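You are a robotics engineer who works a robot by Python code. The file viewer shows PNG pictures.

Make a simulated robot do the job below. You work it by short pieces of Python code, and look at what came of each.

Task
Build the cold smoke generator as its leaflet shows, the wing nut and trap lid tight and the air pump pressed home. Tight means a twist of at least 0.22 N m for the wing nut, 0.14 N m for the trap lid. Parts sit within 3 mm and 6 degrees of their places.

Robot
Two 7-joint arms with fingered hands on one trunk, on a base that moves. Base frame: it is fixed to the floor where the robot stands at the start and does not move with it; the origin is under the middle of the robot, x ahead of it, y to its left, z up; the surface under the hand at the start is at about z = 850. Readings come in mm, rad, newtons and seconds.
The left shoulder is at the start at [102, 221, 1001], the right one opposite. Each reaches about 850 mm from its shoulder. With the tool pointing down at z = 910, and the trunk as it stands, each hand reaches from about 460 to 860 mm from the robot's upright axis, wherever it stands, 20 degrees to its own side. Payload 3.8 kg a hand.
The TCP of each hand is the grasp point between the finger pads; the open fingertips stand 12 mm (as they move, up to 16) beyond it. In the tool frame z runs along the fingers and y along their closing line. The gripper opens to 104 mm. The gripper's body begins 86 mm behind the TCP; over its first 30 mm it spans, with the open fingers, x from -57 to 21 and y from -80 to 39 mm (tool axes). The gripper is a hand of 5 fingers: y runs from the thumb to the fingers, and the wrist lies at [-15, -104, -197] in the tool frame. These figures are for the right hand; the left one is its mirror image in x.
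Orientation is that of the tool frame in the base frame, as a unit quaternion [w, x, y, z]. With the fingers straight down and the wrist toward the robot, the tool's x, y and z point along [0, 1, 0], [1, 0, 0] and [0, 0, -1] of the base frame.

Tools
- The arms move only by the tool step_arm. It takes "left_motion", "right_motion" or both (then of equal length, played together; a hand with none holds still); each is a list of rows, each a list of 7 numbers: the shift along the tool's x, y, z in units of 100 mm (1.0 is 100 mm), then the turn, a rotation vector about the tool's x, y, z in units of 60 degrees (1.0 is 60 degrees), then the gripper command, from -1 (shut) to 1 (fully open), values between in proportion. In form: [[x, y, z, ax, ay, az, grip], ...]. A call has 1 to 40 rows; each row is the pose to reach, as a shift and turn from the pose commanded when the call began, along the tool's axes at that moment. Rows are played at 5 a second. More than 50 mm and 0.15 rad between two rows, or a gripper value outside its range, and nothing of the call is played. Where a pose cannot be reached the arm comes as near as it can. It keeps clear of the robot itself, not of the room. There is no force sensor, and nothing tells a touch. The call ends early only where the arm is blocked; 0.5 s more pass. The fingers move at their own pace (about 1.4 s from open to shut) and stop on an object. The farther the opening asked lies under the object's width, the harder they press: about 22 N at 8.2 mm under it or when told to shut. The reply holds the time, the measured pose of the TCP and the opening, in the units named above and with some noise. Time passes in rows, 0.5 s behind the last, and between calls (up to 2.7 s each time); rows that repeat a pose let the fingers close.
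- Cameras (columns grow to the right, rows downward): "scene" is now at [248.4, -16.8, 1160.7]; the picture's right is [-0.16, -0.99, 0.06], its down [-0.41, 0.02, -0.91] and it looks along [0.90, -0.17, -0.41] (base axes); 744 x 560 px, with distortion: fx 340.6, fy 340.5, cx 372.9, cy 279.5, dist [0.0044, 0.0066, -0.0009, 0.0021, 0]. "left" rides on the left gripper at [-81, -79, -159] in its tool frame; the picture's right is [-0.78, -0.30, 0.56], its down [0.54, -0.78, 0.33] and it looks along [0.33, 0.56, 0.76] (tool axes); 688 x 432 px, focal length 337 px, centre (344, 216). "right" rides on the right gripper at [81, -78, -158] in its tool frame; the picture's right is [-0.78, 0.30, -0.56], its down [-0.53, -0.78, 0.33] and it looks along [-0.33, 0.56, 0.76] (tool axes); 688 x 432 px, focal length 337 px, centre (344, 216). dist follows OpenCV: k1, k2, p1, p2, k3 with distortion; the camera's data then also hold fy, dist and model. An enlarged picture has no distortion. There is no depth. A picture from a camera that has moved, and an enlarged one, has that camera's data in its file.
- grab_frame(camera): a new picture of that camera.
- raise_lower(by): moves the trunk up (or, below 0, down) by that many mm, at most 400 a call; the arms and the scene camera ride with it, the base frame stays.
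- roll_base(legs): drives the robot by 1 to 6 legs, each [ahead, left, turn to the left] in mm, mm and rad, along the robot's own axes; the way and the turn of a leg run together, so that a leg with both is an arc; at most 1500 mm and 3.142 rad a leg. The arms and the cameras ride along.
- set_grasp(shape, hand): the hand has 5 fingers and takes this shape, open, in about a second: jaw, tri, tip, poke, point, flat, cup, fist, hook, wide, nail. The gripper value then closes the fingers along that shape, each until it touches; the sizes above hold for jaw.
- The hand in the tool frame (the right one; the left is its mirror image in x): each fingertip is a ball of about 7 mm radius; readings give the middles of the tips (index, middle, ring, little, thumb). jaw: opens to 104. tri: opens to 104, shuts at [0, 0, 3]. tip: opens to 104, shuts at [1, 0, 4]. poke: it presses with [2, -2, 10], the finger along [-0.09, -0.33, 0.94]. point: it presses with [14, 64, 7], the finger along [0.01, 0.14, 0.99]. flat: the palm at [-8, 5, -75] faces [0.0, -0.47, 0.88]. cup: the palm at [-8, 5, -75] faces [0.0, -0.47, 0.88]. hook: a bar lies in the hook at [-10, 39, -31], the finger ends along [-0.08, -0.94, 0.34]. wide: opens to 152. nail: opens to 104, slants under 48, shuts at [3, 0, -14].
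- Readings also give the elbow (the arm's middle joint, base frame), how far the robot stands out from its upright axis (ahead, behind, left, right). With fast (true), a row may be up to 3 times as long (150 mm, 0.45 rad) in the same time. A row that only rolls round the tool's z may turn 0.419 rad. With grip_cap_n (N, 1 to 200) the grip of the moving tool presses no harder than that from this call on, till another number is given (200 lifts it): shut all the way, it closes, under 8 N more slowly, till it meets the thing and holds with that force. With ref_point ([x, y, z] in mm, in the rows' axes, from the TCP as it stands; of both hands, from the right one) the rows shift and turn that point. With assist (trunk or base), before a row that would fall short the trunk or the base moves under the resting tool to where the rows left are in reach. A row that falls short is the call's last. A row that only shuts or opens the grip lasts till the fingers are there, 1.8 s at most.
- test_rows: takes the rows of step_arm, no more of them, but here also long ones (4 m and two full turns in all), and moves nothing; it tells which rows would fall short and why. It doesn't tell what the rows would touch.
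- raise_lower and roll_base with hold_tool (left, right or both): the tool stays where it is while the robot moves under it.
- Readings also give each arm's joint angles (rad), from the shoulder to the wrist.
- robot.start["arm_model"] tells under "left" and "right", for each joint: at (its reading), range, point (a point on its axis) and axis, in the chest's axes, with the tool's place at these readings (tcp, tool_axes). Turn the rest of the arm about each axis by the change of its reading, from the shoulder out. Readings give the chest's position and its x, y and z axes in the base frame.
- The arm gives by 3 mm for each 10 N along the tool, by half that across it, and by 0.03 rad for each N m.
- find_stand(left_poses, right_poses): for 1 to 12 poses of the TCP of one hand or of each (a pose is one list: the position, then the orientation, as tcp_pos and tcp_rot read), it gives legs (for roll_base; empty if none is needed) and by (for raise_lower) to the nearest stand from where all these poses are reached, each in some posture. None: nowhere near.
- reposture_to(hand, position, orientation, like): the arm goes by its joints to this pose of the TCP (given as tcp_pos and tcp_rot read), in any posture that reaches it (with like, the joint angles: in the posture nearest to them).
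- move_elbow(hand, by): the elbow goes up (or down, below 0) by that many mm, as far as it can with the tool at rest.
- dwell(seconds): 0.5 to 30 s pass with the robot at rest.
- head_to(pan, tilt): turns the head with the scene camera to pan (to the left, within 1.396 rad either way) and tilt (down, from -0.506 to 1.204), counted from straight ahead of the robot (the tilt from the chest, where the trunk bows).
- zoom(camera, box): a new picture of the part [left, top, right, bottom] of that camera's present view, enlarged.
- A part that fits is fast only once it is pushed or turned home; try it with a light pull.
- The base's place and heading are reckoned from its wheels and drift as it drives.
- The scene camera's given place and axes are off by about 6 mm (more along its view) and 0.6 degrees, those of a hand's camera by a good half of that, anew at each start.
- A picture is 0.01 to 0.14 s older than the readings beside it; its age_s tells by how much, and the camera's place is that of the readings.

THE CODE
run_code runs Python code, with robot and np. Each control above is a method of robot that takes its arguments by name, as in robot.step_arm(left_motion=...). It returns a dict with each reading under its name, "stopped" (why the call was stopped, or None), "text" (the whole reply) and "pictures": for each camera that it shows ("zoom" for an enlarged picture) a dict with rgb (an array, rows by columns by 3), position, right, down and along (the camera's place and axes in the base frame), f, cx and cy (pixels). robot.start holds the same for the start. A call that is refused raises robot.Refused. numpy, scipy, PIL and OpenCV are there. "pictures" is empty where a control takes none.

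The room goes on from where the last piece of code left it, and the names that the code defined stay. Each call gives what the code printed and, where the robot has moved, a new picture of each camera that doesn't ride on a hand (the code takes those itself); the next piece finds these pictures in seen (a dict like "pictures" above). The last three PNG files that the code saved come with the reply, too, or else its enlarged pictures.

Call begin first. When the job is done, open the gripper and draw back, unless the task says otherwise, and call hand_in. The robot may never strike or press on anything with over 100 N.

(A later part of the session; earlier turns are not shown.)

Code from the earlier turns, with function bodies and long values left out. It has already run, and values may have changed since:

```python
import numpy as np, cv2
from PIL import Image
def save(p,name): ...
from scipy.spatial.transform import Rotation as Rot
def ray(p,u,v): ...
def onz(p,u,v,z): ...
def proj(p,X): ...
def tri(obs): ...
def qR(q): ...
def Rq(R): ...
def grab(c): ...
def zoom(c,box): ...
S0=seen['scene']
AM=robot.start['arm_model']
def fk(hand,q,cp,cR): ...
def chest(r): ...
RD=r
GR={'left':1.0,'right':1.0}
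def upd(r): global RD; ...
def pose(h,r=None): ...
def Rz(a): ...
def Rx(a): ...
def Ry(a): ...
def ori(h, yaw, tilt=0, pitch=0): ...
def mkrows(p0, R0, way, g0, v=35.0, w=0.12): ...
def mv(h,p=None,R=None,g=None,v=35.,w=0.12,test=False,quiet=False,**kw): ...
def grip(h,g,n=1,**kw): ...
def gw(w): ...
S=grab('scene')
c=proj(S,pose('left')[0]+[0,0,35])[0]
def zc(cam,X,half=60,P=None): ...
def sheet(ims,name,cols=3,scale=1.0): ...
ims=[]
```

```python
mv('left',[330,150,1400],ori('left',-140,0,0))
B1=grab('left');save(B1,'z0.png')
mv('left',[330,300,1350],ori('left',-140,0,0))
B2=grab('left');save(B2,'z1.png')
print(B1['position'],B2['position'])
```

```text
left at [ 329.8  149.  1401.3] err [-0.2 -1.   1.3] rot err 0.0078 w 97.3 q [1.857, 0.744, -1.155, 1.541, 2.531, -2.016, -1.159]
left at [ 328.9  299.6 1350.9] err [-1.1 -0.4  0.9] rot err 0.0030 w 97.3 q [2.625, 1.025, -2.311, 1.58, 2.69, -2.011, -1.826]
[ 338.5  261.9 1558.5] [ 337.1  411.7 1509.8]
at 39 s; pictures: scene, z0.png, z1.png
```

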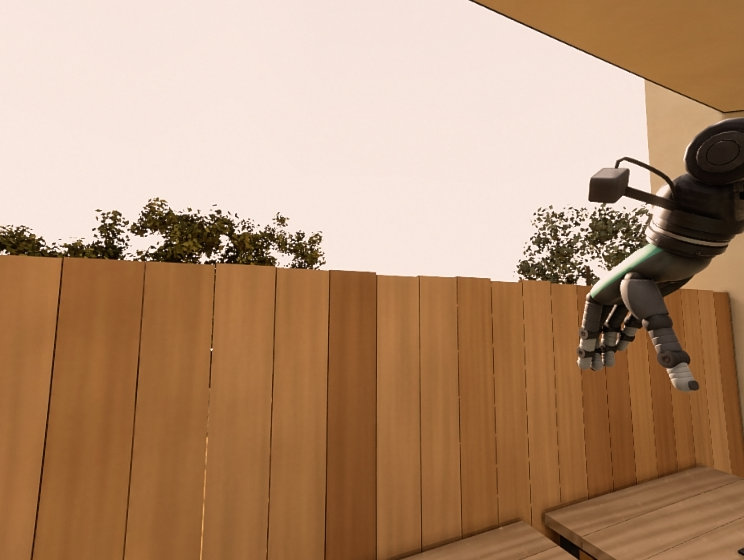

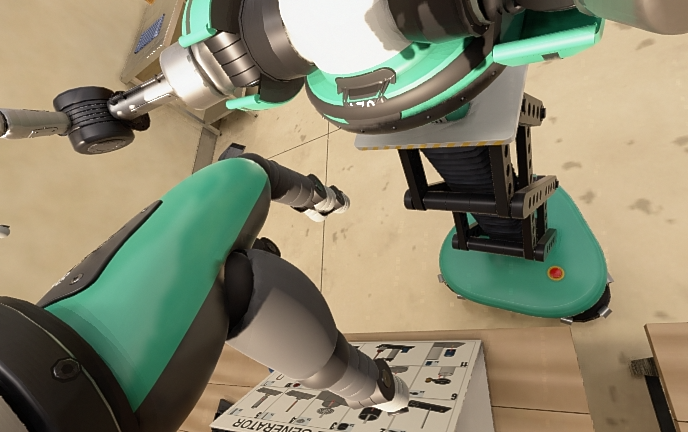

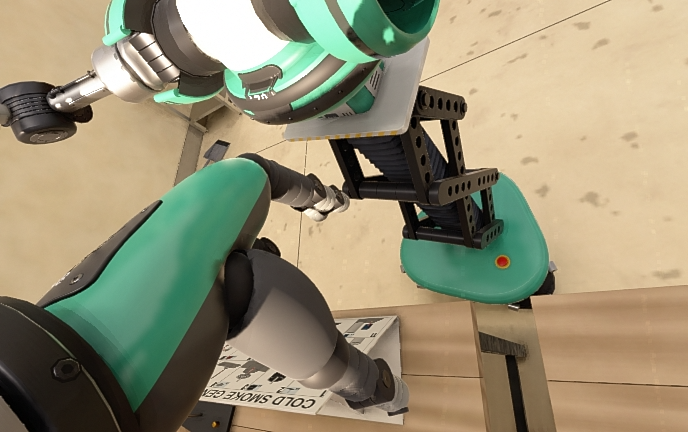

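```python
for n,(a,b) in dict(platR=((357,147),(285,137)),platL=((516,140),(405,132)),barR=((406,200),(347,190)),barL=((524,203),(434,192)),estop=((556,272),(502,261)),bar2L=((540,254),(480,241)),chest=((366,87),(260,80)),tFL=((574,329),(470,302))).items():
    print(n,tri([(B1,*a),(B2,*b)]))
for uv in [(500,311),(445,275),(585,312),(607,270),(560,187)]: print(uv,onz(B1,*uv,200))
print(RD['text'])
```

```text
platR (array([  68.839, -126.445, 1100.547]), [0.11651393976077669, 0.11651393976085475])
platL (array([  71.499,  149.76 , 1095.853]), [2.5382967749367005, 2.5382967749366503])
barR (array([  76.389, -142.779,  839.443]), [1.4702710999328328, 1.4702710999329296])
barL (array([100.338, 139.369, 920.423]), [3.457652684557172, 3.4576526845571967])
estop (array([ 87.463, 141.225, 269.31 ]), [2.2399016546642625, 2.2399016546643016])
bar2L (array([ 81.459, 116.673, 478.222]), [0.3478222093137773, 0.34782220931378477])
chest (array([  88.009,    9.834, 1277.068]), [0.07015955820358112, 0.07015955820380493])
tFL (array([292.694, 232.803, 873.602]), [0.49307368698698506, 0.4930736869870373])
(500, 311) [245.997 -18.871 200.   ]
(445, 275) [ 156.268 -243.939  200.   ]
(585, 312) [185.926 227.425 200.   ]
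(607, 270) [ 38.868 271.668 200.   ]
(560, 187) [-247.184  111.094  200.   ]
clock: 39.2
left_tcp_pos: [328.9, 299.6, 1350.9]
left_tcp_rot: [0.001, 0.906, -0.423, -0.001]
left_gripper_width: 97.3
left_shape: tri
left_fingertips: [[-8.7, 54.3, 4.1], [9.3, 59.4, 4.4], [25.4, -7.0, -55.8], [35.5, -7.6, -62.2], [0.0, -59.1, 2.9]]
left_joint angles: [2.625, 1.025, -2.311, 1.58, 2.69, -2.011, -1.826]
left_elbow: [116.5, 454.5, 1469.2]
right_tcp_pos: [440.2, -319.0, 1474.5]
right_tcp_rot: [0.0, 0.707, 0.707, 0.0]
right_gripper_width: 103.8
right_shape: jaw
right_fingertips: [[5.6, 58.2, 2.8], [-11.0, 59.0, 4.2], [-28.1, 58.9, 0.2], [-42.9, 57.2, -19.2], [0.0, -59.1, 2.5]]
right_joint angles: [1.95, 0.99, -0.963, 1.553, -1.738, 1.937, -2.655]
right_elbow: [173.6, -452.2, 1410.0]
left joints allow a turn about the tool's z of: [0.0, -4.363]
trunk travel left (down, up): [-400.0, 56.0]
robot x, y, heading: [-0.2, 1.5, 0.002]
stands out: [516.0, 316.0, 533.0, 527.0]
chest position: [-26.3, 1.1, 1331.5]
chest axes: [[1.0, 0.0001, -0.0098], [-0.0001, 1.0, 0.0002], [0.0098, -0.0002, 1.0]]
head pan, tilt: [-0.098, -0.101]
at 39 s; pictures: none, as the robot has not moved
```

```python
from scipy.optimize import least_squares
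def _rod(a,t):
    K=np.array([[0,-a[2],a[1]],[a[2],0,-a[0]],[-a[1],a[0],0]]);return np.eye(3)+np.sin(t)*K+(1-np.cos(t))*K@K
_M={h:dict(p=np.array(AM[h]['point']),a=np.array(AM[h]['axis'])/np.linalg.norm(AM[h]['axis'],axis=1)[:,None],at=np.array(AM[h]['at']),tcp=np.array(AM[h]['tcp']),T=Rot.from_matrix(np.array(AM[h]['tool_axes']).T).as_matrix(),rg=np.array(AM[h]['range'])) for h in AM}
def fk(h,q,cp,cR):
    m=_M[h];R=cR.copy();t=cp.copy();pts=np.zeros((7,3));axs=np.zeros((7,3))
    for i in range(7):
        p=m['p'][i];pts[i]=R@p+t;axs[i]=R@m['a'][i]
        Ri=_rod(m['a'][i],q[i]-m['at'][i]);t=t+R@(p-Ri@p);R=R@Ri
    return R@m['tcp']+t,R@m['T'],pts,axs
def ik1(h,p,R,q0,ch,it=60):
    m=_M[h];q=np.array(q0,float);lo,hi=m['rg'][:,0]+0.01,m['rg'][:,1]-0.01
    for k in range(it):
        pp,RR,pts,axs=fk(h,q,*ch)
        e=np.r_[(p-pp)/200,Rot.from_matrix(R@RR.T).as_rotvec()]
        if np.linalg.norm(e)<1e-3: return q,True
        J=np.vstack([np.cross(axs,pp-pts).T/200,axs.T])
        dq=J.T@np.linalg.solve(J@J.T+1e-3*np.eye(6),e)
        act=((q<=lo)&(dq<0))|((q>=hi)&(dq>0))
        if act.any():
            J[:,act]=0;dq=J.T@np.linalg.solve(J@J.T+1e-3*np.eye(6),e)
        s=np.abs(dq).max()
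        if s>0.4:dq*=0.4/s
        q=np.clip(q+dq,lo,hi)
    return q,False
def margin(h,q):
    rg=_M[h]['rg'];return np.minimum(q-rg[:,0],rg[:,1]-q)
rng=np.random.default_rng(0)
def iks(h,p,R,ch=None,n=40):
    ch=ch or chest(RD);out=[];rg=_M[h]['rg']
    for i in range(n):
        q0=rng.uniform(rg[:,0],rg[:,1]);q0[:4]=np.array([1.5,0.7,-0.8,1.3])+rng.normal(0,0.7,4);q0=np.clip(q0,rg[:,0],rg[:,1])
        q,ok=ik1(h,np.array(p,float),R,q0,ch)
        if ok: out.append((margin(h,q).min(),q,fk(h,q,*ch)[2][3]))
    out.sort(key=lambda x:-x[0]);return out
TH=0.317
RT=Rz(TH)
def T(a,b,z): return RT@np.array([a,b,z],float)
def toT(p): return np.array(p,float)@RT
mv('left',[400,200,1380],ori('left',-40,0,0))
for m_,q,e in iks('right',[440,-300,1400],ori('right',30))[:12]: print('%.2f'%m_,q,e)
```

```text
left at [ 400.4  200.3 1377.4] err [ 0.4  0.3 -2.6] rot err 0.0058 w 97.3 q [2.581, 1.145, -1.97, 1.92, 2.066, -1.285, 0.096]
0.55 [ 2.405  1.216 -1.773  1.683  1.933 -1.456  0.013] [ 104.699 -483.921 1421.87 ]
0.51 [ 2.248  1.222 -1.584  1.683  1.883 -1.502  0.03 ] [ 113.435 -484.455 1410.266]
0.43 [-0.105  2.136  0.519  1.683  2.287 -1.19  -0.15 ] [  57.677 -458.8   1496.464]
0.43 [ 1.997  1.209 -1.278  1.683  1.802 -1.578  0.051] [ 128.161 -483.299 1391.805]
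0.39 [ 1.896  1.196 -1.153  1.683  1.767 -1.612  0.058] [ 134.821 -481.985 1383.912]
0.37 [ 1.838  1.185 -1.08   1.683  1.746 -1.634  0.062] [ 138.955 -480.943 1379.115]
0.37 [ 1.83   1.184 -1.07   1.683  1.743 -1.636  0.063] [ 139.562 -480.769 1378.453]
0.31 [ 1.68   1.143 -0.875  1.683  1.679 -1.701  0.072] [ 152.18  -476.441 1364.475]
0.22 [ 1.531  1.074 -0.666  1.683  1.593 -1.786  0.078] [ 169.063 -468.23  1347.086]
0.21 [ 1.517  1.066 -0.645  1.682  1.583 -1.796  0.078] [ 170.982 -467.124 1345.222]
0.19 [ 1.487  1.045 -0.599  1.682  1.56  -1.819  0.078] [ 175.473 -464.397 1340.898]
0.16 [ 0.046  2.407  0.173  1.683  2.65  -1.029 -0.375] [  34.008 -412.076 1552.629]
at 45 s; pictures: scene
```

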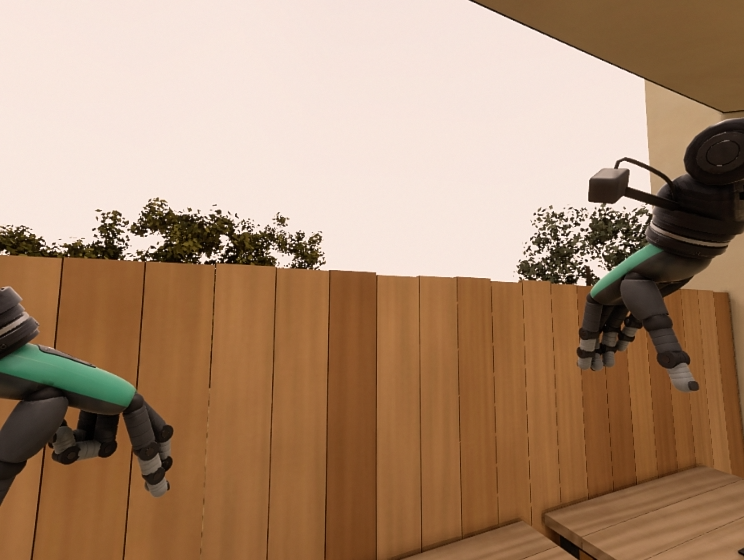

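```python
def repo(h,p,R,like):
    r=upd(robot.reposture_to(hand=h,position=[float(x) for x in p],orientation=Rq(R),like=[float(x) for x in like]))
    print(h,r[h+'_tcp_pos'],r[h+'_joint angles'],r[h+'_elbow']);return r
upd(robot.head_to(pan=-0.15,tilt=0.7))
try:
    repo('right',[440,-300,1430],ori('right',30),[1.9,1.15,-1.15,1.68,1.77,-1.65,0.06])
except robot.Refused as e: print(e)
```

```text
it found no way there; nothing moved
at 49 s; pictures: scene
```

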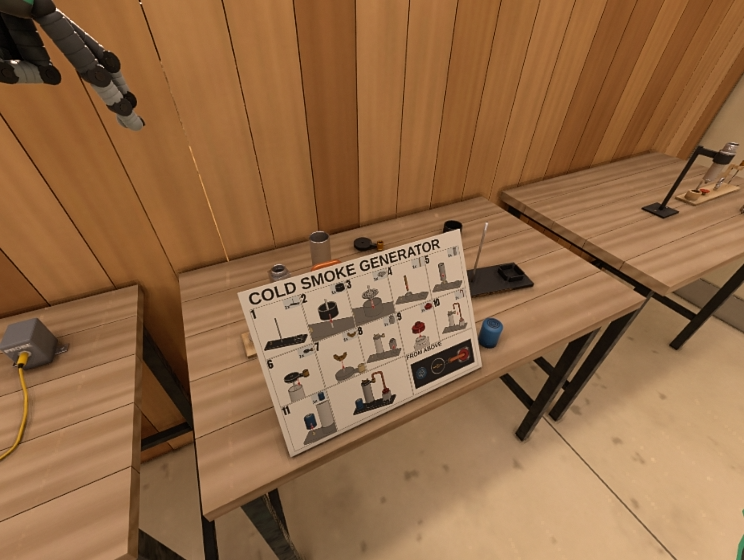

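```python
def repoq(h,q):
    p,R,pts,_=fk(h,q,*chest(RD)); print('->',p)
    return repo(h,p,R,q)
q0=np.array(RD['right_joint angles'])
arm=[1.5,0.8,-0.9,1.3]
way=[[*arm,-1.7,1.2,-2.65],[*arm,-1.7,0.4,-2.65],[*arm,-0.6,0.3,-1.8],[*arm,0.6,-0.3,-0.8],[*arm,1.6,-0.5,0.0],[*arm,1.7,-1.2,0.06],[1.9,1.15,-1.15,1.68,1.77,-1.65,0.06]]
for q in way: print(fk('right',q,*chest(RD))[0])
```

```text
[ 628.326 -213.833 1357.854]
[ 686.525 -202.482 1520.028]
[ 632.034 -197.884 1630.334]
[ 719.24  -318.028 1556.766]
[ 681.302 -194.69  1490.965]
[ 598.362 -182.166 1363.582]
[ 436.465 -284.424 1400.288]
at 49 s; pictures: none, as the robot has not moved
```

```python
for q in way:
    try: repoq('right',q)
    except robot.Refused as e: print('refused',e);break
```

```text
-> [ 628.326 -213.833 1357.854]
right [628.8, -214.4, 1356.5] [1.518, 0.801, -0.927, 1.293, -1.682, 1.192, -2.651] [233.3, -414.3, 1333.4]
-> [ 686.504 -202.553 1520.028]
right [685.4, -203.8, 1520.9] [1.459, 0.784, -0.841, 1.307, -1.737, 0.422, -2.658] [234.9, -411.6, 1327.3]
-> [ 630.43  -199.784 1634.79 ]
right [630.9, -200.3, 1634.5] [1.503, 0.81, -0.916, 1.306, -0.55, 0.291, -1.843] [231.6, -416.4, 1338.4]
-> [ 717.776 -321.428 1563.554]
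right [718.8, -321.6, 1563.7] [1.501, 0.803, -0.899, 1.299, 0.613, -0.295, -0.812] [231.6, -416.5, 1335.7]
-> [ 679.537 -196.89  1497.396]
right [677.7, -197.9, 1496.7] [1.518, 0.822, -0.948, 1.311, 1.621, -0.476, 0.012] [226.7, -421.0, 1345.1]
-> [ 596.453 -184.066 1373.894]
right [594.7, -184.3, 1373.0] [1.48, 0.805, -0.888, 1.314, 1.693, -1.199, 0.058] [231.8, -417.7, 1347.8]
-> [ 435.266 -285.424 1416.884]
right [434.3, -286.1, 1416.4] [1.834, 1.14, -1.07, 1.684, 1.744, -1.672, 0.068] [148.6, -474.1, 1399.4]
at 64 s; pictures: scene
```

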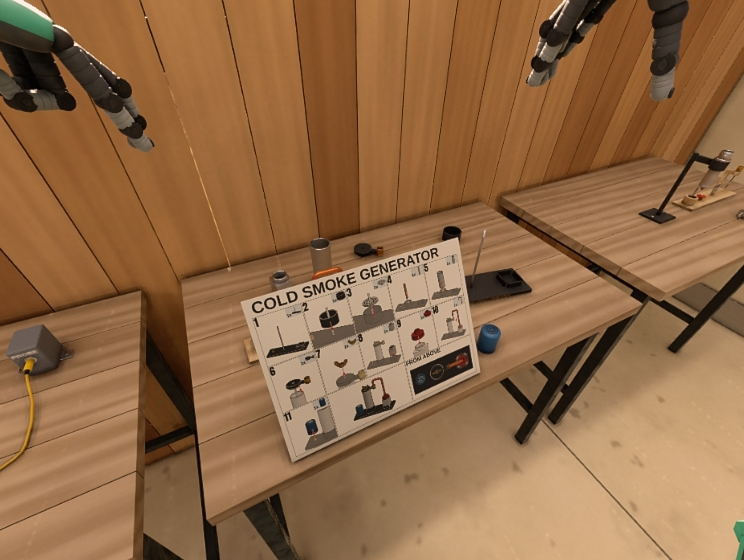

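```python
# nominal camera mounts from readings
def mount(h):
    P=grab(h);p,R=pose(h)
    C=np.array([P['right'],P['down'],P['along']]).T
    return R.T@(P['position']-p),R.T@C
upd(robot.dwell(seconds=0.5))
MNT={h:mount(h) for h in ['left','right']};print(MNT)
def lookp(h,R,X,dist,uv=None):
    t,C=MNT[h]
    if uv is None: uv=(470,170) if h=='left' else (218,170)
    d=np.array([(uv[0]-344)/337,(uv[1]-216)/337,1]);d/=np.linalg.norm(d)
    return np.array(X,float)-R@C@d*dist-R@t
LF=np.array([[483,128,1133],[613,-262,1125],[476,-306,858],[350,88,860.]])
def dleaf(X):
    o=LF[0];e1=LF[1]-o;e2=LF[3]-o;X=np.atleast_2d(X)-o
    s=np.clip(X@e1/(e1@e1),0,1);t=np.clip(X@e2/(e2@e2),0,1)
    return np.linalg.norm(X-s[:,None]*e1-t[:,None]*e2,axis=1)
LC=LF.mean(0)
plans={}
for h,s in [('left',-1),('right',1)]:
    plans[h]=[]
    for yaw,tilt,pitch,dist in [(-10,0,0,480),(25,0,0,450),(55,10,0,450),(20,30,0,450),(-15,30,0,450),(10,10,-25,450),(40,20,-20,480)]:
        R=ori(h,s*yaw+ (0 if h=='left' else 10),tilt,pitch);p=lookp(h,R,LC+[20,0,30],dist)
        q,ok=ik1(h,p,R,RD[h+'_joint angles'],chest(RD))
        print(h,yaw,tilt,pitch,p,ok,q,dleaf(p))
        plans[h].append((p,R))
```

```text
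{'left': (array([ -81.01 ,  -78.147, -158.727]), array([[-0.777,  0.534,  0.332],
       [-0.298, -0.778,  0.554],
       [ 0.554,  0.331,  0.764]])), 'right': (array([  82.18 ,  -77.155, -159.044]), array([[-0.776, -0.535, -0.333],
       [ 0.295, -0.776,  0.558],
       [-0.557,  0.335,  0.76 ]]))}
left -10 0 0 [ 320.122  -23.424 1278.054] True [ 2.636  0.278 -1.945  2.161  1.813 -1.252  1.891] [250.046]
left 25 0 0 [ 403.269   61.11  1252.255] True [ 2.457  0.766 -2.148  2.195  1.579 -0.895  0.992] [154.153]
left 55 10 0 [ 522.148  111.664 1232.456] True [ 2.03   0.75  -2.003  1.483  2.309 -0.942 -0.4  ] [104.967]
left 20 30 0 [ 425.367  147.473 1174.65 ] True [ 2.181  1.255 -2.27   2.099  1.88  -0.591  0.475] [73.726]
left -15 30 0 [ 303.893   61.794 1174.65 ] False [ 2.535  0.678 -2.365  2.503  1.219 -0.839  2.3  ] [189.052]
left 10 10 -25 [ 290.999   68.203 1148.492] False [ 2.267  0.15  -2.22   2.503  0.845 -1.45   2.52 ] [186.262]
left 40 20 -20 [ 411.441  184.338 1162.384] True [ 2.192  1.525 -2.359  2.177  2.04  -0.456 -0.231] [95.698]
right -10 0 0 [ 330.865 -183.541 1276.422] False [ 1.697  1.275 -1.163  2.503  1.412 -1.634  1.192] [284.5]
right 25 0 0 [ 428.499 -254.03  1250.705] True [ 1.492  1.391 -1.178  2.063  1.658 -1.207  0.079] [212.687]
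right 55 10 0 [ 555.535 -283.816 1230.816] True [ 1.519  0.793 -1.189  0.952  1.958 -1.573 -0.872] [122.373]
right 20 30 0 [ 464.635 -334.301 1172.98 ] True [ 1.267  1.347 -1.239  1.498  2.205 -1.17  -0.346] [169.048]
right -15 30 0 [ 329.848 -269.187 1172.98 ] True [ 1.321  2.02  -1.411  2.496  1.598 -0.634  0.74 ] [262.488]
right 10 10 -25 [ 319.366 -279.105 1145.716] False [ 1.357  2.149 -1.731  2.503  1.927 -0.212 -0.38 ] [261.848]
right 40 20 -20 [ 458.263 -373.348 1159.698] True [ 1.226  1.436 -1.329  1.42   2.567 -1.12  -1.015] [186.995]
at 67 s; pictures: scene
```

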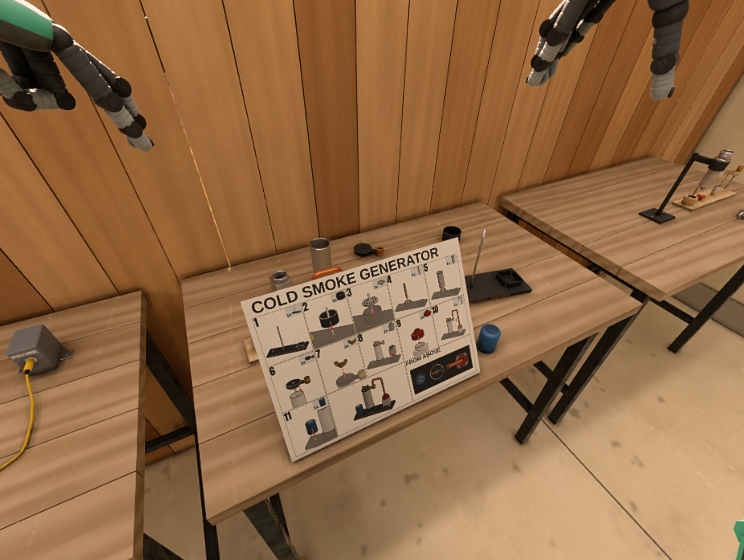

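```python
CAL=[]
def shot(c,store=None):
    P=grab(c);P=dict(P);P['cam']=c
    if store is not None: store.append(P)
    return P
for p,o in [((420,60,1280),(0,0,0)),((420,70,1255),(-25,0,0)),((520,130,1250),(-55,10,0)),((440,170,1245),(-20,30,0)),((420,130,1245),(-35,10,-25)),((600,130,1260),(-10,0,0)),((620,200,1240),(-40,20,0))]:
    mv('left',p,ori('left',*o)); upd(robot.dwell(seconds=0.5)); shot('left',CAL)
mv('left',(430,260,1380),ori('left',-30,10,0))
sheet(CAL,'z0.png',3,0.65)
```

```text
left at [ 419.    60.7 1280.8] err [-1.   0.7  0.8] rot err 0.0084 w 97.3 q [2.524, 0.6, -2.115, 2.098, 1.618, -1.134, 1.415]
left at [ 418.7   70.8 1255.6] err [-1.3  0.8  0.6] rot err 0.0088 w 97.3 q [2.421, 0.794, -2.124, 2.149, 1.587, -0.918, 0.932]
left at [ 520.8  128.1 1249.7] err [ 0.8 -1.9 -0.3] rot err 0.0059 w 97.3 q [1.981, 0.801, -1.873, 1.471, 2.234, -1.042, -0.379]
left at [ 439.3  172.2 1246.1] err [-0.7  2.2  1.1] rot err 0.0063 w 97.3 q [2.189, 1.299, -2.066, 2.012, 2.011, -0.815, 0.41]
left at [ 418.3  129.2 1244.3] err [-1.7 -0.8 -0.7] rot err 0.0075 w 97.3 q [2.171, 1.429, -2.075, 2.374, 1.297, -0.532, 0.639]
left at [ 599.7  129.1 1260.4] err [-0.3 -0.9  0.4] rot err 0.0040 w 97.3 q [2.131, 0.593, -2.051, 1.454, 1.641, -0.956, 0.698]
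left at [ 620.1  201.9 1240.1] err [0.1 1.9 0.1] rot err 0.0031 w 97.3 q [1.738, 0.6, -1.655, 0.785, 2.257, -1.255, -0.466]
left at [ 429.1  258.5 1381.4] err [-0.9 -1.5  1.4] rot err 0.0076 w 97.3 q [2.248, 1.255, -1.679, 1.773, 2.002, -1.381, 0.141]
at 88 s; pictures: scene, z0.png
```

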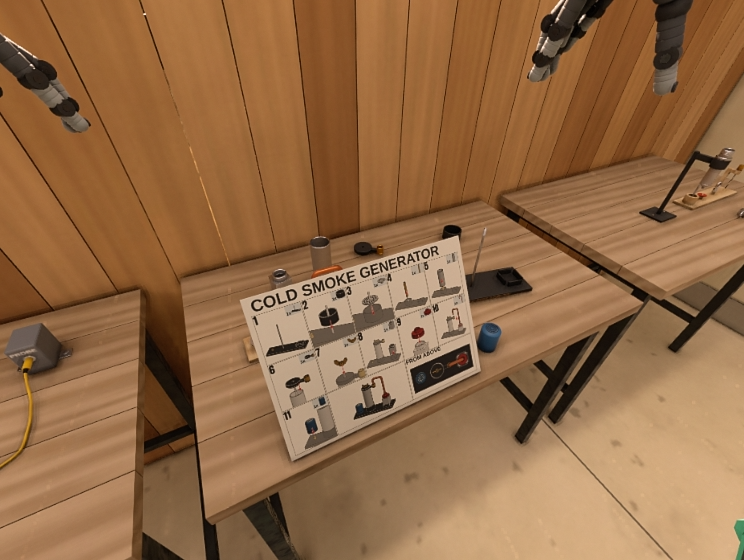

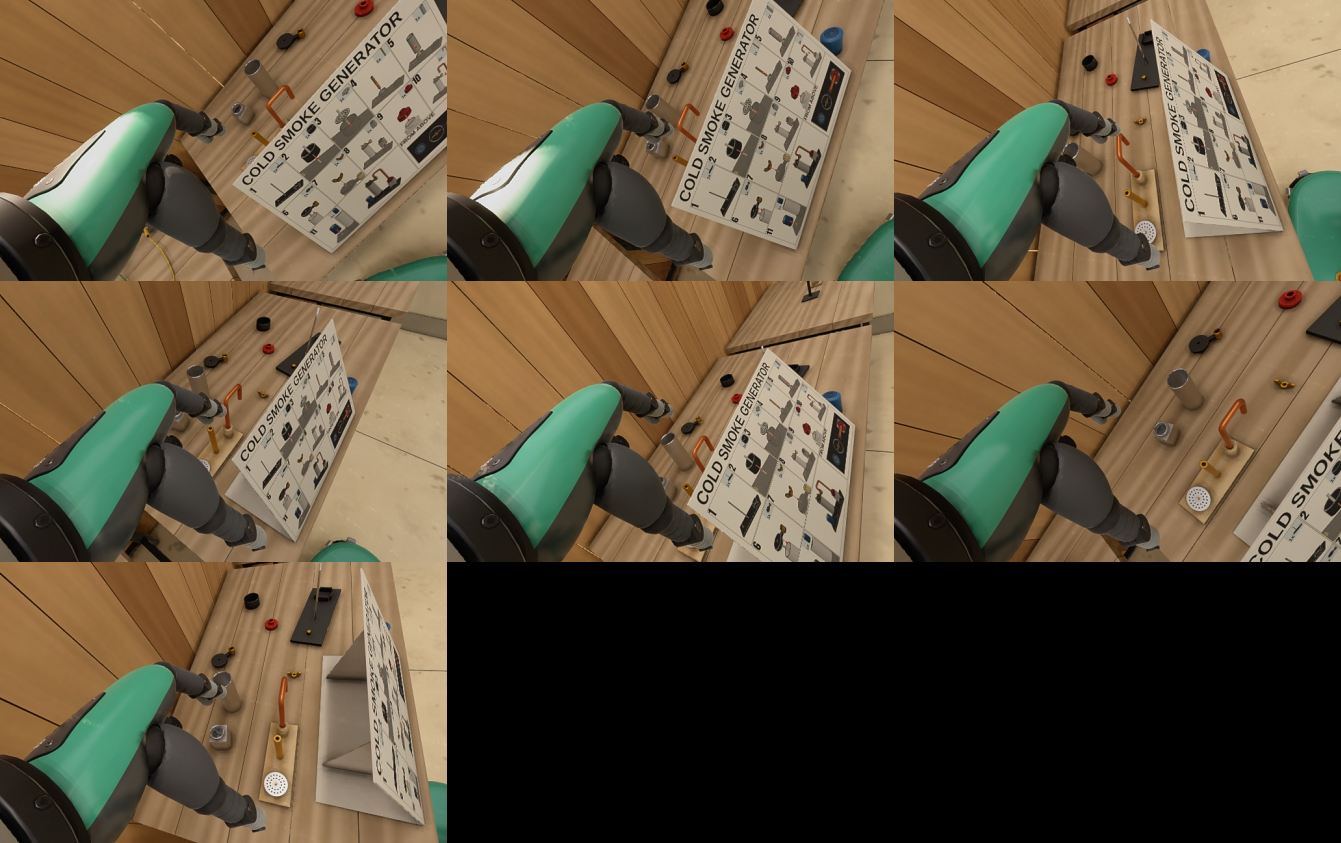

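```python
n0=len(CAL)
for p,o in [((420,-220,1290),(5,0,0)),((430,-254,1255),(35,0,0)),((555,-300,1245),(65,10,0)),((465,-350,1235),(30,30,0)),((458,-373,1235),(50,20,-20)),((600,-330,1260),(20,0,0))]:
    mv('right',p,ori('right',*o)); upd(robot.dwell(seconds=0.5)); shot('right',CAL)
mv('right',(430,-330,1380),ori('right',30,10,0))
for pan,tilt in [(-0.15,0.7),(0.3,0.6),(-0.6,0.6),(-0.2,0.3),(-0.2,1.0)]:
    upd(robot.head_to(pan=pan,tilt=tilt)); upd(robot.dwell(seconds=0.5)); shot('scene',CAL)
sheet(CAL[n0:n0+6],'z0.png',3,0.65)
```

```text
right at [ 420.7 -219.3 1288.1] err [ 0.7  0.7 -1.9] rot err 0.0074 w 103.9 q [1.672, 1.244, -1.213, 2.196, 1.368, -1.491, 0.85]
right at [ 428.7 -255.7 1255.8] err [-1.3 -1.7  0.8] rot err 0.0095 w 103.9 q [1.532, 1.386, -1.196, 2.059, 1.663, -1.223, 0.086]
right at [ 558.2 -298.2 1242.4] err [ 3.2  1.8 -2.6] rot err 0.0136 w 103.9 q [1.553, 0.784, -1.204, 0.883, 1.976, -1.618, -0.911]
right at [ 463.7 -351.1 1235.1] err [-1.3 -1.1  0.1] rot err 0.0055 w 103.9 q [1.318, 1.339, -1.127, 1.45, 2.178, -1.319, -0.281]
right at [ 458.6 -375.  1233.9] err [ 0.6 -2.  -1.1] rot err 0.0039 w 103.9 q [1.182, 1.44, -1.073, 1.438, 2.456, -1.232, -0.824]
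right at [ 600.3 -329.4 1262.6] err [0.3 0.6 2.6] rot err 0.0046 w 103.9 q [1.534, 0.96, -1.185, 1.29, 1.475, -1.255, -0.044]
right at [ 432.5 -328.  1380.9] err [2.5 2.  0.9] rot err 0.0016 w 103.9 q [1.609, 1.285, -0.948, 1.651, 1.859, -1.588, 0.002]
at 118 s; pictures: scene, z0.png
```

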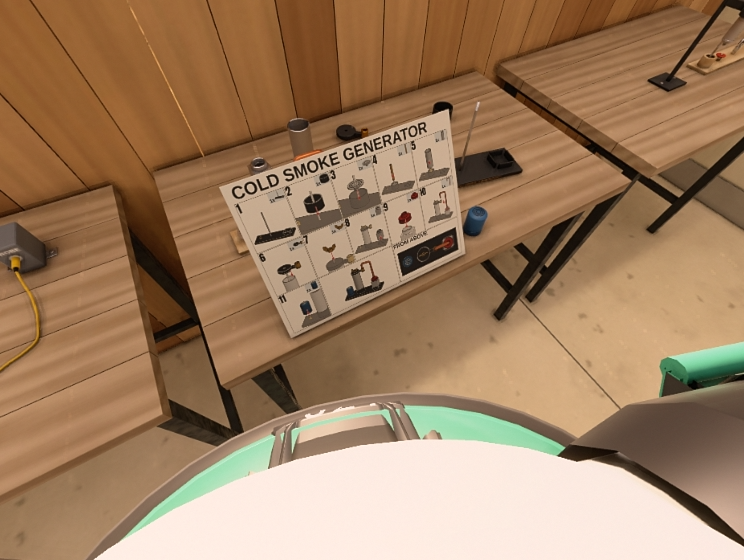

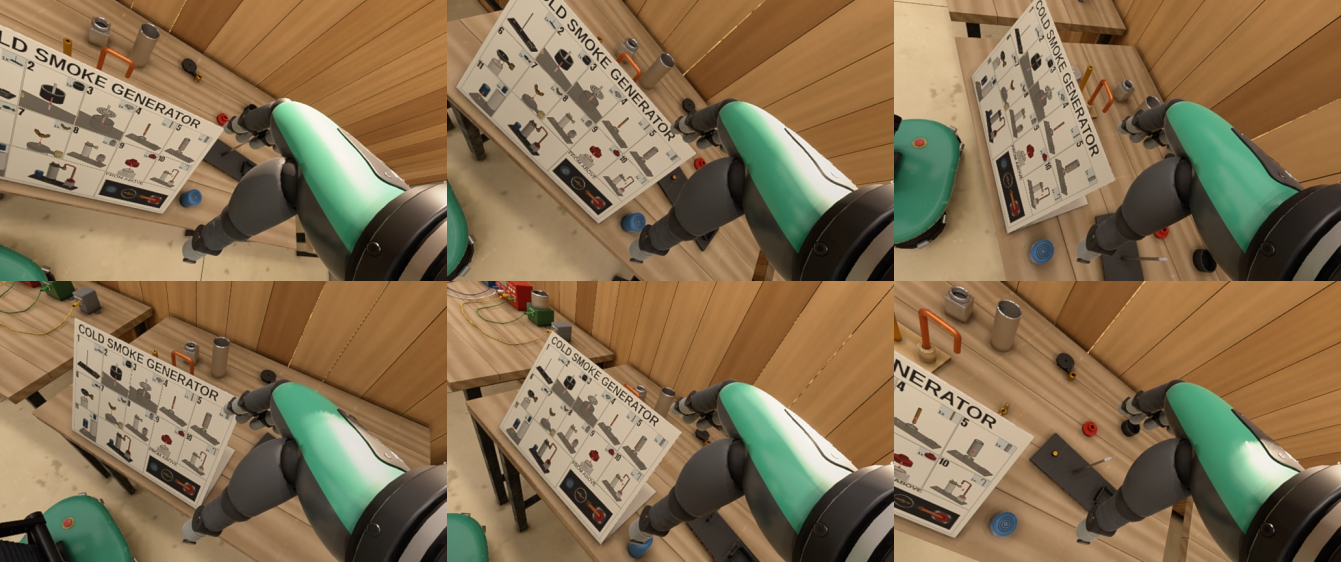

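```python
o=LF[0].astype(float);e1=LF[1]-o;e1/=np.linalg.norm(e1);e2=LF[3]-o;e2-=e1*(e1@e2);e2/=np.linalg.norm(e2);nn=np.cross(e1,e2)
SC=1.5
W_,H_=int(412*SC),int(306*SC)
gx,gy=np.meshgrid(np.arange(W_)/SC,np.arange(H_)/SC)
XW=o+gx[...,None]*e1+gy[...,None]*e2
def rect(P):
    uv=proj(P,XW.reshape(-1,3)).reshape(H_,W_,2).astype(np.float32)
    g=cv2.cvtColor(P['rgb'].astype(np.uint8),cv2.COLOR_RGB2GRAY)
    return cv2.remap(g,uv[...,0],uv[...,1],cv2.INTER_CUBIC)
views=[P for i,P in enumerate(CAL) if i not in (5,6)]+[dict(S0,cam='scene')]
RC=[rect(P) for P in views]
ref=cv2.GaussianBlur(RC[9],(0,0),0.7)
ref=RC[8]
sheet([np.dstack([x]*3) for x in RC],'z0.png',5,0.45)
```

```text
at 118 s; pictures: z0.png
```

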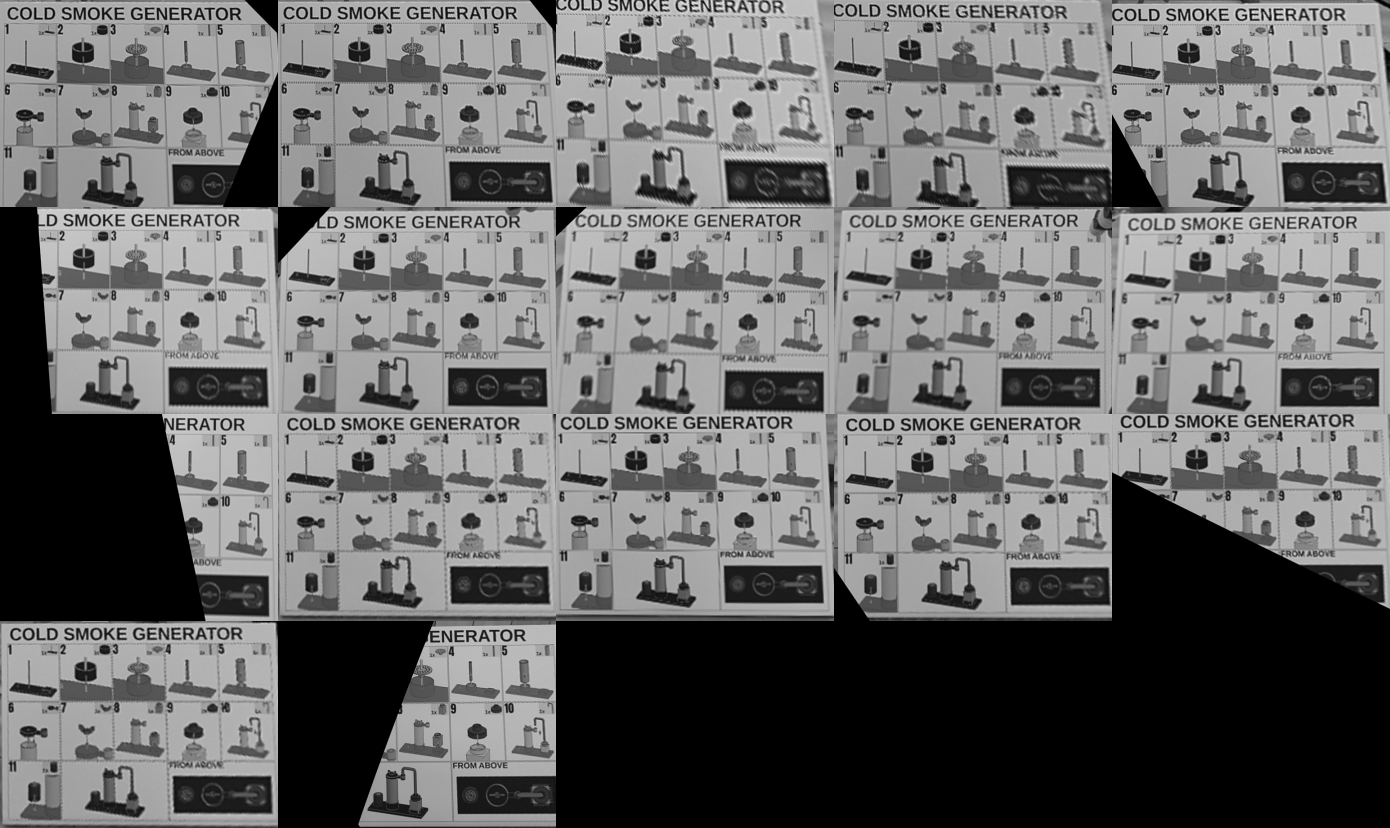

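```python
def nrm(g):
    g=g.astype(np.float32);m=cv2.GaussianBlur(g,(0,0),25);return np.clip(128+(cv2.GaussianBlur(g,(0,0),1.5)-m)*1.2,0,255).astype(np.uint8)
refn=nrm(RC[11]*0+RC[6])
pts0=cv2.goodFeaturesToTrack(refn,120,0.03,22,blockSize=9).reshape(-1,2)
pts0=pts0[(pts0[:,0]>25)&(pts0[:,0]<W_-35)&(pts0[:,1]>20)&(pts0[:,1]<H_-25)&(pts0.sum(1)>170)]
sift=cv2.SIFT_create();k0,d0=sift.detectAndCompute(RC[6],None)
OBS=[]
for vi,(P,g) in enumerate(zip(views,RC)):
    k1,d1=sift.detectAndCompute(g,None)
    ms=[a for a,b in cv2.BFMatcher().knnMatch(d0,d1,k=2) if a.distance<0.8*b.distance]
    A=np.array([k0[m.queryIdx].pt for m in ms]);B=np.array([k1[m.trainIdx].pt for m in ms])
    k=np.linalg.norm(A-B,axis=1)<60
    Hm,inl=cv2.findHomography(A[k],B[k],cv2.RANSAC,2.5)
    gw_=cv2.warpPerspective(g,Hm,(W_,H_),flags=cv2.INTER_CUBIC|cv2.WARP_INVERSE_MAP)
    valid=cv2.erode((gw_>0).astype(np.uint8),np.ones((41,41)))
    p1,st,err=cv2.calcOpticalFlowPyrLK(refn,nrm(gw_),pts0.astype(np.float32),None,winSize=(31,31),maxLevel=1)
    ok=(st.ravel()==1)&(np.linalg.norm(p1-pts0,axis=1)<2.5)&(valid[pts0[:,1].astype(int),pts0[:,0].astype(int)]>0)
    pb=cv2.perspectiveTransform(p1[ok].reshape(-1,1,2).astype(float),Hm).reshape(-1,2)/SC
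    uv=proj(P,o+pb[:,:1]*e1+pb[:,1:]*e2)
    OBS.append((np.where(ok)[0],uv));print(vi,P['cam'],inl.sum(),ok.sum(),end='; ')
def corr(P,x):
    C=np.array([P['right'],P['down'],P['along']]).T;U,_,Vt=np.linalg.svd(C);C=U@Vt
    Q=dict(P);Q['position']=np.array(P['position'])+C@x[:3];C2=C@Rot.from_rotvec(x[3:6]).as_matrix()
    Q['right'],Q['down'],Q['along']=C2.T;return Q
ci={'left':0,'right':1,'scene':2}
def res(x,det=False):
    pl=x[18:21];ab=x[21:].reshape(-1,2)
    X=o+ab[:,:1]*e1+ab[:,1:]*e2+(pl[0]+pl[1]*ab[:,:1]/200+pl[2]*ab[:,1:]/200)*nn
    out=[]
    for P,(idx,uv) in zip(views,OBS):
        k=ci[P['cam']]*6;xx=x[k:k+6]*[1,1,1,.001,.001,.001]
        out.append((proj(corr(P,xx),X[idx])-uv).ravel())
    if det:return out
    return np.r_[np.concatenate(out),x[:18]/10,(ab-pts0/SC).ravel()/300]
x0=np.r_[np.zeros(21),(pts0/SC).ravel()]
print(np.sqrt(np.mean(res(x0)**2)))
sol=least_squares(res,x0,loss='soft_l1',f_scale=0.5,max_nfev=30)
print(sol.x[:18].reshape(3,6),sol.x[18:21])
for P,r_ in zip(views,res(sol.x,True)): print(P['cam'],'%.2f'%np.sqrt(np.mean(r_**2)),r_.reshape(-1,2).mean(0))
```

```text
0 left 478 74; 1 left 478 81; 2 left 281 84; 3 left 318 90; 4 left 444 88; 5 right 519 88; 6 right 1364 103; 7 right 435 101; 8 right 420 103; 9 right 455 103; 10 right 203 27; 11 scene 420 96; 12 scene 434 93; 13 scene 469 95; 14 scene 344 60; 15 scene 425 100; 16 scene 233 60; 3.8730083127122263
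[[-2.837  2.052  4.202 12.448  4.147 -2.579]
 [ 1.764 -0.166 -3.493 -1.364  7.398  0.458]
 [-5.299  7.694 -8.832  1.508  6.644 -5.464]] [ 18.634  -4.75  -10.386]
left 0.25 [-0.24   0.061]
left 0.84 [0.337 1.125]
left 0.17 [-0.131  0.003]
left 0.43 [-0.169 -0.457]
left 0.23 [ 0.185 -0.215]
right 0.65 [ 0.885 -0.156]
right 0.55 [-0.714  0.04 ]
right 0.32 [0.205 0.355]
right 0.22 [0.201 0.165]
right 0.34 [-0.304 -0.349]
right 0.34 [-0.303 -0.223]
scene 0.13 [0.063 0.024]
scene 0.18 [ 0.033 -0.117]
scene 0.16 [-0.129  0.063]
scene 0.13 [0.045 0.008]
scene 0.13 [0.095 0.019]
scene 0.18 [-0.066 -0.013]
at 118 s; pictures: none, as the robot has not moved
```

```python
CX={c:sol.x[ci[c]*6:ci[c]*6+6]*[1,1,1,.001,.001,.001] for c in ci}
def grab(c):
    P=corr(robot.grab_frame(camera=c)['pictures'][c],CX[c]);P['cam']=c;return P
def zoom(c,box):
    P=corr(robot.zoom(camera=c,box=[int(round(b)) for b in box])['pictures']['zoom'],CX[c]);P['cam']=c;return P
CALc=[corr(P,CX[P['cam']]) for P in CAL]
def settle(s=0.5): return upd(robot.dwell(seconds=s))
mv('left',(560,220,1300),ori('left',-20,20,0))
mv('left',(610,250,1150),ori('left',-25,25,0));settle()
A1=grab('left');save(A1,'z0.png')
A1a=zc('left',[620,130,900],75,A1);save(A1a,'z1.png')
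A1b=zc('left',[660,10,960],75,A1);save(A1b,'z2.png')
print(RD['left_elbow'])
```

```text
left at [ 561.2  220.3 1298.6] err [ 1.2  0.3 -1.4] rot err 0.0049 w 97.3 q [1.983, 0.967, -1.777, 1.417, 2.033, -1.058, 0.161]
left at [ 608.7  252.8 1146.8] err [-1.3  2.8 -3.2] rot err 0.0074 w 97.3 q [1.59, 0.84, -1.695, 1.04, 2.243, -0.962, -0.305]
[228.0, 419.3, 1348.3]
at 125 s; pictures: scene, z0.png, z1.png, z2.png
```

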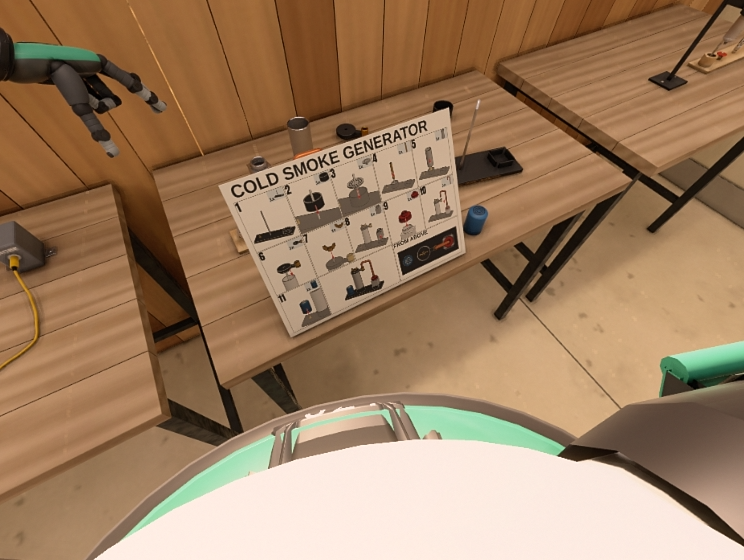

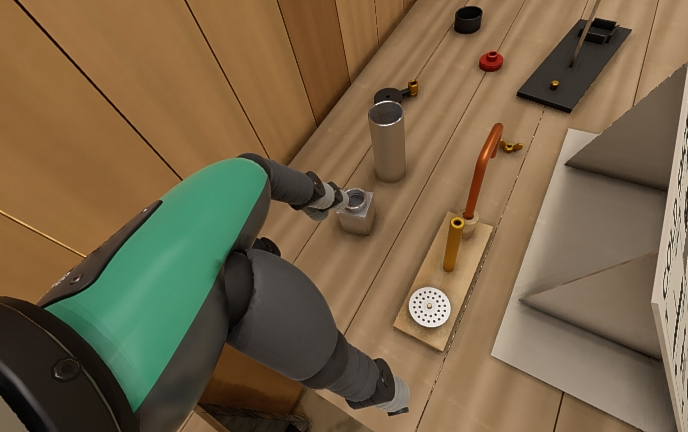

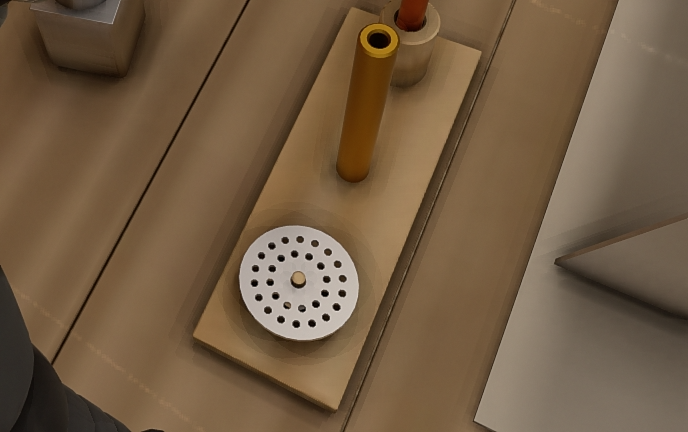

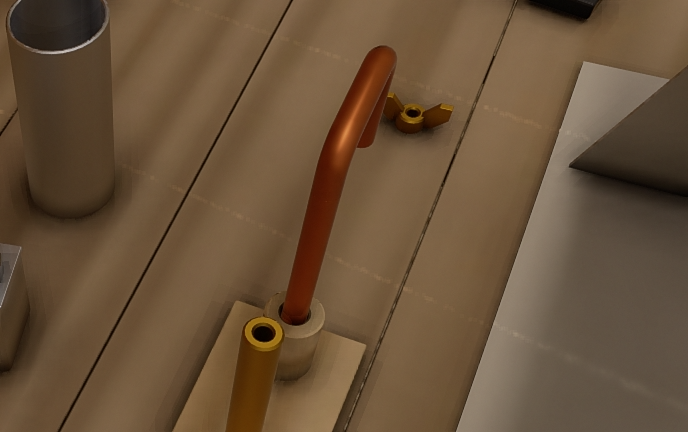

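```python
mv('left',(560,230,1300),ori('left',-20,20,0))
mv('left',(430,220,1400),ori('left',-30,10,0))
def roll(legs,**kw):
    r=upd(robot.roll_base(legs=[[float(x) for x in l] for l in legs],**kw));print(r['robot x, y, heading'],r['stands out']);return r
roll([[0,0,TH]])
roll([[0,-620,0]])
upd(robot.head_to(pan=0,tilt=0.85));settle()
print(toT(RD['robot x, y, heading']),toT(RD['left_tcp_pos']),toT(RD['right_tcp_pos']))
```

```text
left at [ 560.1  230.  1299.8] err [ 0.1  0.  -0.2] rot err 0.0065 w 97.3 q [1.955, 0.984, -1.744, 1.412, 2.019, -1.072, 0.143]
left at [ 430.5  217.8 1402.2] err [ 0.5 -2.2  2.2] rot err 0.0035 w 97.3 q [2.253, 1.168, -1.667, 1.789, 1.995, -1.356, 0.237]
[0.1, -3.2, 0.314] [515.0, 351.0, 546.0, 560.0]
[187.6, -579.3, 0.32] [515.0, 351.0, 547.0, 559.0]
[  -2.325 -608.914    0.32 ] [ 426.622 -391.492 1400.4  ] [ 431.235 -936.589 1381.6  ]
at 138 s; pictures: scene
```

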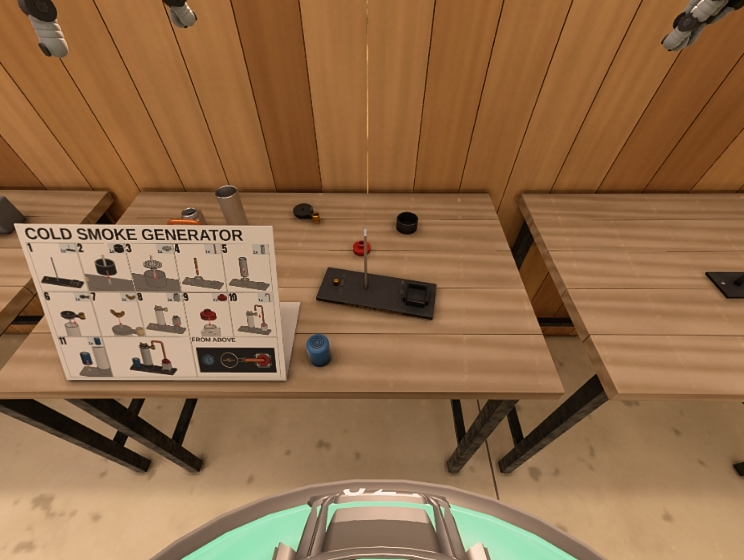

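```python
S=grab('scene')
for n,(u,v,z) in dict(FL=(5,392,850),FR=(562,394,850),BR=(489,193,850),leg=(455,474,0),leg2=(503,474,0),legL=(196,473,0),pump=(319,357,850),cup=(407,226,850),rod=(366,287,862),leafBR=(286,380,853),leafBack=(300,303,853)).items(): print(n,toT(onz(S,u,v,z)))
# table height from calibrated views
print('leaf foot corner',tri([(A1,491,354),(CALc[6],488,369),(CALc[5],525,381)]))
Z=zc('scene',T(600,-620,900),70,S);save(Z,'z0.png')
```

```text
FL [333.837  83.292 850.   ]
FR [ 336.382 -968.957  850.   ]
BR [ 991.334 -974.735  850.   ]
leg [ 373.012 -931.544    0.   ]
leg2 [  374.817 -1116.34      0.   ]
legL [370.558  64.853   0.   ]
pump [ 410.146 -497.924  850.   ]
cup [ 827.142 -704.754  850.   ]
rod [ 588.595 -591.668  862.   ]
leafBR [ 358.395 -439.524  853.   ]
leafBack [ 546.283 -439.782  853.   ]
leaf foot corner (array([531.718, 143.132, 838.972]), [1.0394119431833069, 5.1924649692763865, 4.159086236473105])
at 140 s; pictures: z0.png
```

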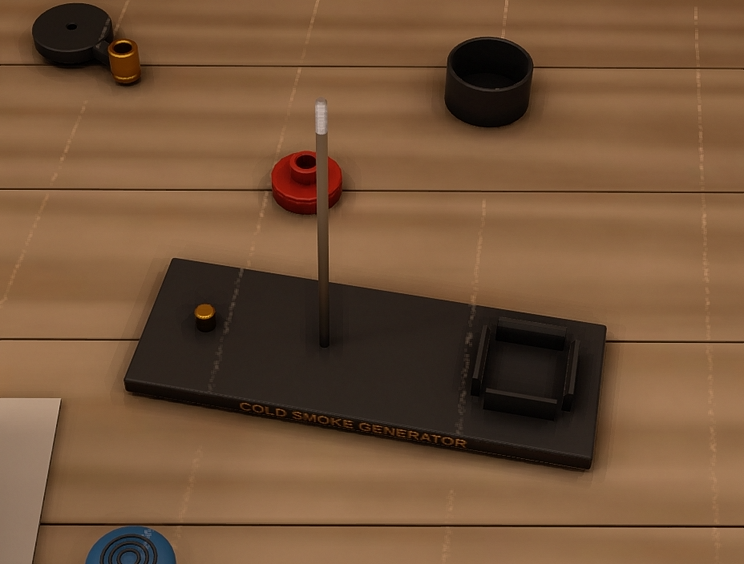

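```python
roll([[110,25,0]])
r=upd(robot.raise_lower(by=-120,hold_tool='both'));print(r['text'])
upd(robot.head_to(pan=0,tilt=0.75));settle()
print(toT(RD['robot x, y, heading']),toT(RD['left_tcp_pos']),toT(RD['right_tcp_pos']),toT(RD['left_elbow']),toT(RD['right_elbow']))
```

```text
[284.7, -523.0, 0.32] [517.0, 374.0, 546.0, 560.0]
clock: 146.6
left_tcp_pos: [619.8, -181.1, 1401.6]
left_tcp_rot: [0.054, 0.772, 0.63, -0.066]
left_gripper_width: 97.3
left_shape: tri
left_fingertips: [[-8.6, 56.1, 4.0], [9.3, 59.4, 4.4], [25.4, -7.0, -55.8], [35.5, -7.6, -62.2], [0.0, -59.1, 2.9]]
left_joint angles: [2.442, 0.962, -1.55, 1.463, 2.08, -1.613, 0.232]
left_elbow: [295.2, -48.9, 1370.3]
right_tcp_pos: [794.1, -697.0, 1382.5]
right_tcp_rot: [-0.082, 0.353, 0.932, 0.029]
right_gripper_width: 103.9
right_shape: jaw
right_fingertips: [[5.6, 58.2, 2.8], [-11.0, 59.0, 4.2], [-27.4, 61.0, -1.0], [-42.9, 57.2, -19.2], [0.0, -59.1, 2.5]]
right_joint angles: [1.953, 1.03, -0.883, 1.347, 1.784, -1.911, 0.056]
right_elbow: [601.5, -902.6, 1303.9]
trunk travel left (down, up): [-303.0, 153.0]
robot x, y, heading: [284.4, -523.2, 0.32]
stands out: [513.0, 375.0, 508.0, 527.0]
chest position: [270.5, -527.8, 1234.7]
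chest axes: [[0.9473, 0.3145, -0.0609], [-0.3151, 0.9491, 0.0001], [0.0578, 0.0191, 0.9981]]
head pan, tilt: [0.002, 0.85]
[ 107.139 -585.784    0.32 ] [ 532.561 -365.31  1401.5  ] [ 538.223 -911.383 1380.4  ] [ 265.249 -138.483 1370.3  ] [  288.819 -1046.049  1302.5  ]
at 149 s; pictures: scene
```

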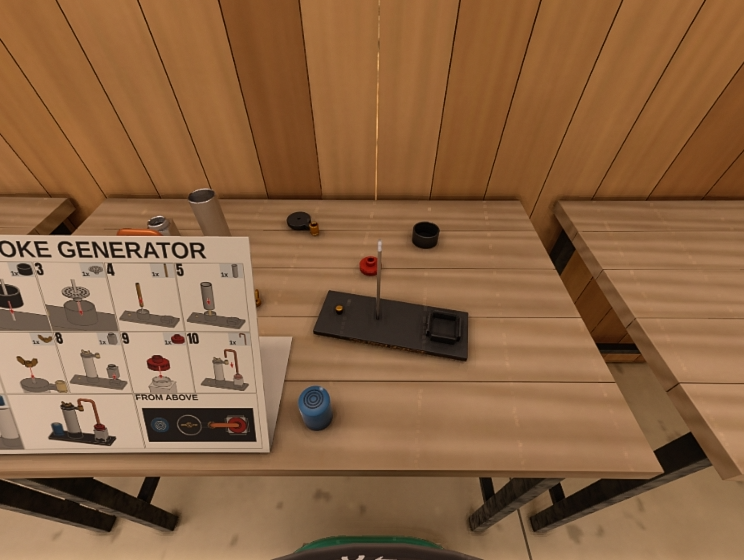

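```python
def oT(h,yaw,tilt=0,pitch=0): return RT@ori(h,yaw,tilt,pitch)
def chk(h,p,R,q0=None):
    q,ok=ik1(h,np.array(p,float),R,RD[h+'_joint angles'] if q0 is None else q0,chest(RD))
    pts=fk(h,q,*chest(RD))[2]
    print('ik',ok,q,'margin %.2f'%margin(h,q).min(),'elbow',toT(pts[3]).round(),'wrist',toT(pts[5]).round());return q,ok
def mT(h,abz,o=None,**kw):
    R=None if o is None else (o if isinstance(o,np.ndarray) else oT(h,*o))
    q=kw.pop('quiet',False)
    r=mv(h,T(*abz),R,quiet=True,**kw)
    if not kw.get('test') and not q:
        p1,R1_=pose(h)
        print(h,'T',toT(p1).round(1),'err',(toT(p1)-abz).round(1),'rot %.4f'%(0 if R is None else Rot.from_matrix(R.T@R1_).magnitude()),'w',r[h+'_gripper_width'],'elb',toT(r[h+'_elbow']).round(),'q',np.round(r[h+'_joint angles'],2))
    return r
upd(robot.set_grasp(shape='tri',hand='right'));GR['right']=1
mT('right',(680,-800,1130),(15,25));settle()
P1=grab('right');save(P1,'z0.png')
cupR1=zc('right',T(827,-705,870),40,P1);save(cupR1,'z1.png')
cupS=zc('scene',T(827,-705,870),47)
lidR1=zc('right',T(735,-580,865),40,P1);lidS=zc('scene',T(735,-580,865),47)
sheet([cupS,lidR1,lidS],'z2.png',2,1)
```

```text
right T [ 679.5 -801.5 1132.9] err [-0.5 -1.5  2.9] rot 0.0043 w 102.2 elb [  310. -1038.  1204.] q [ 1.4   1.   -1.04  1.53  1.65 -1.16  0.35]
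at 156 s; pictures: scene, z0.png, z1.png, z2.png
```

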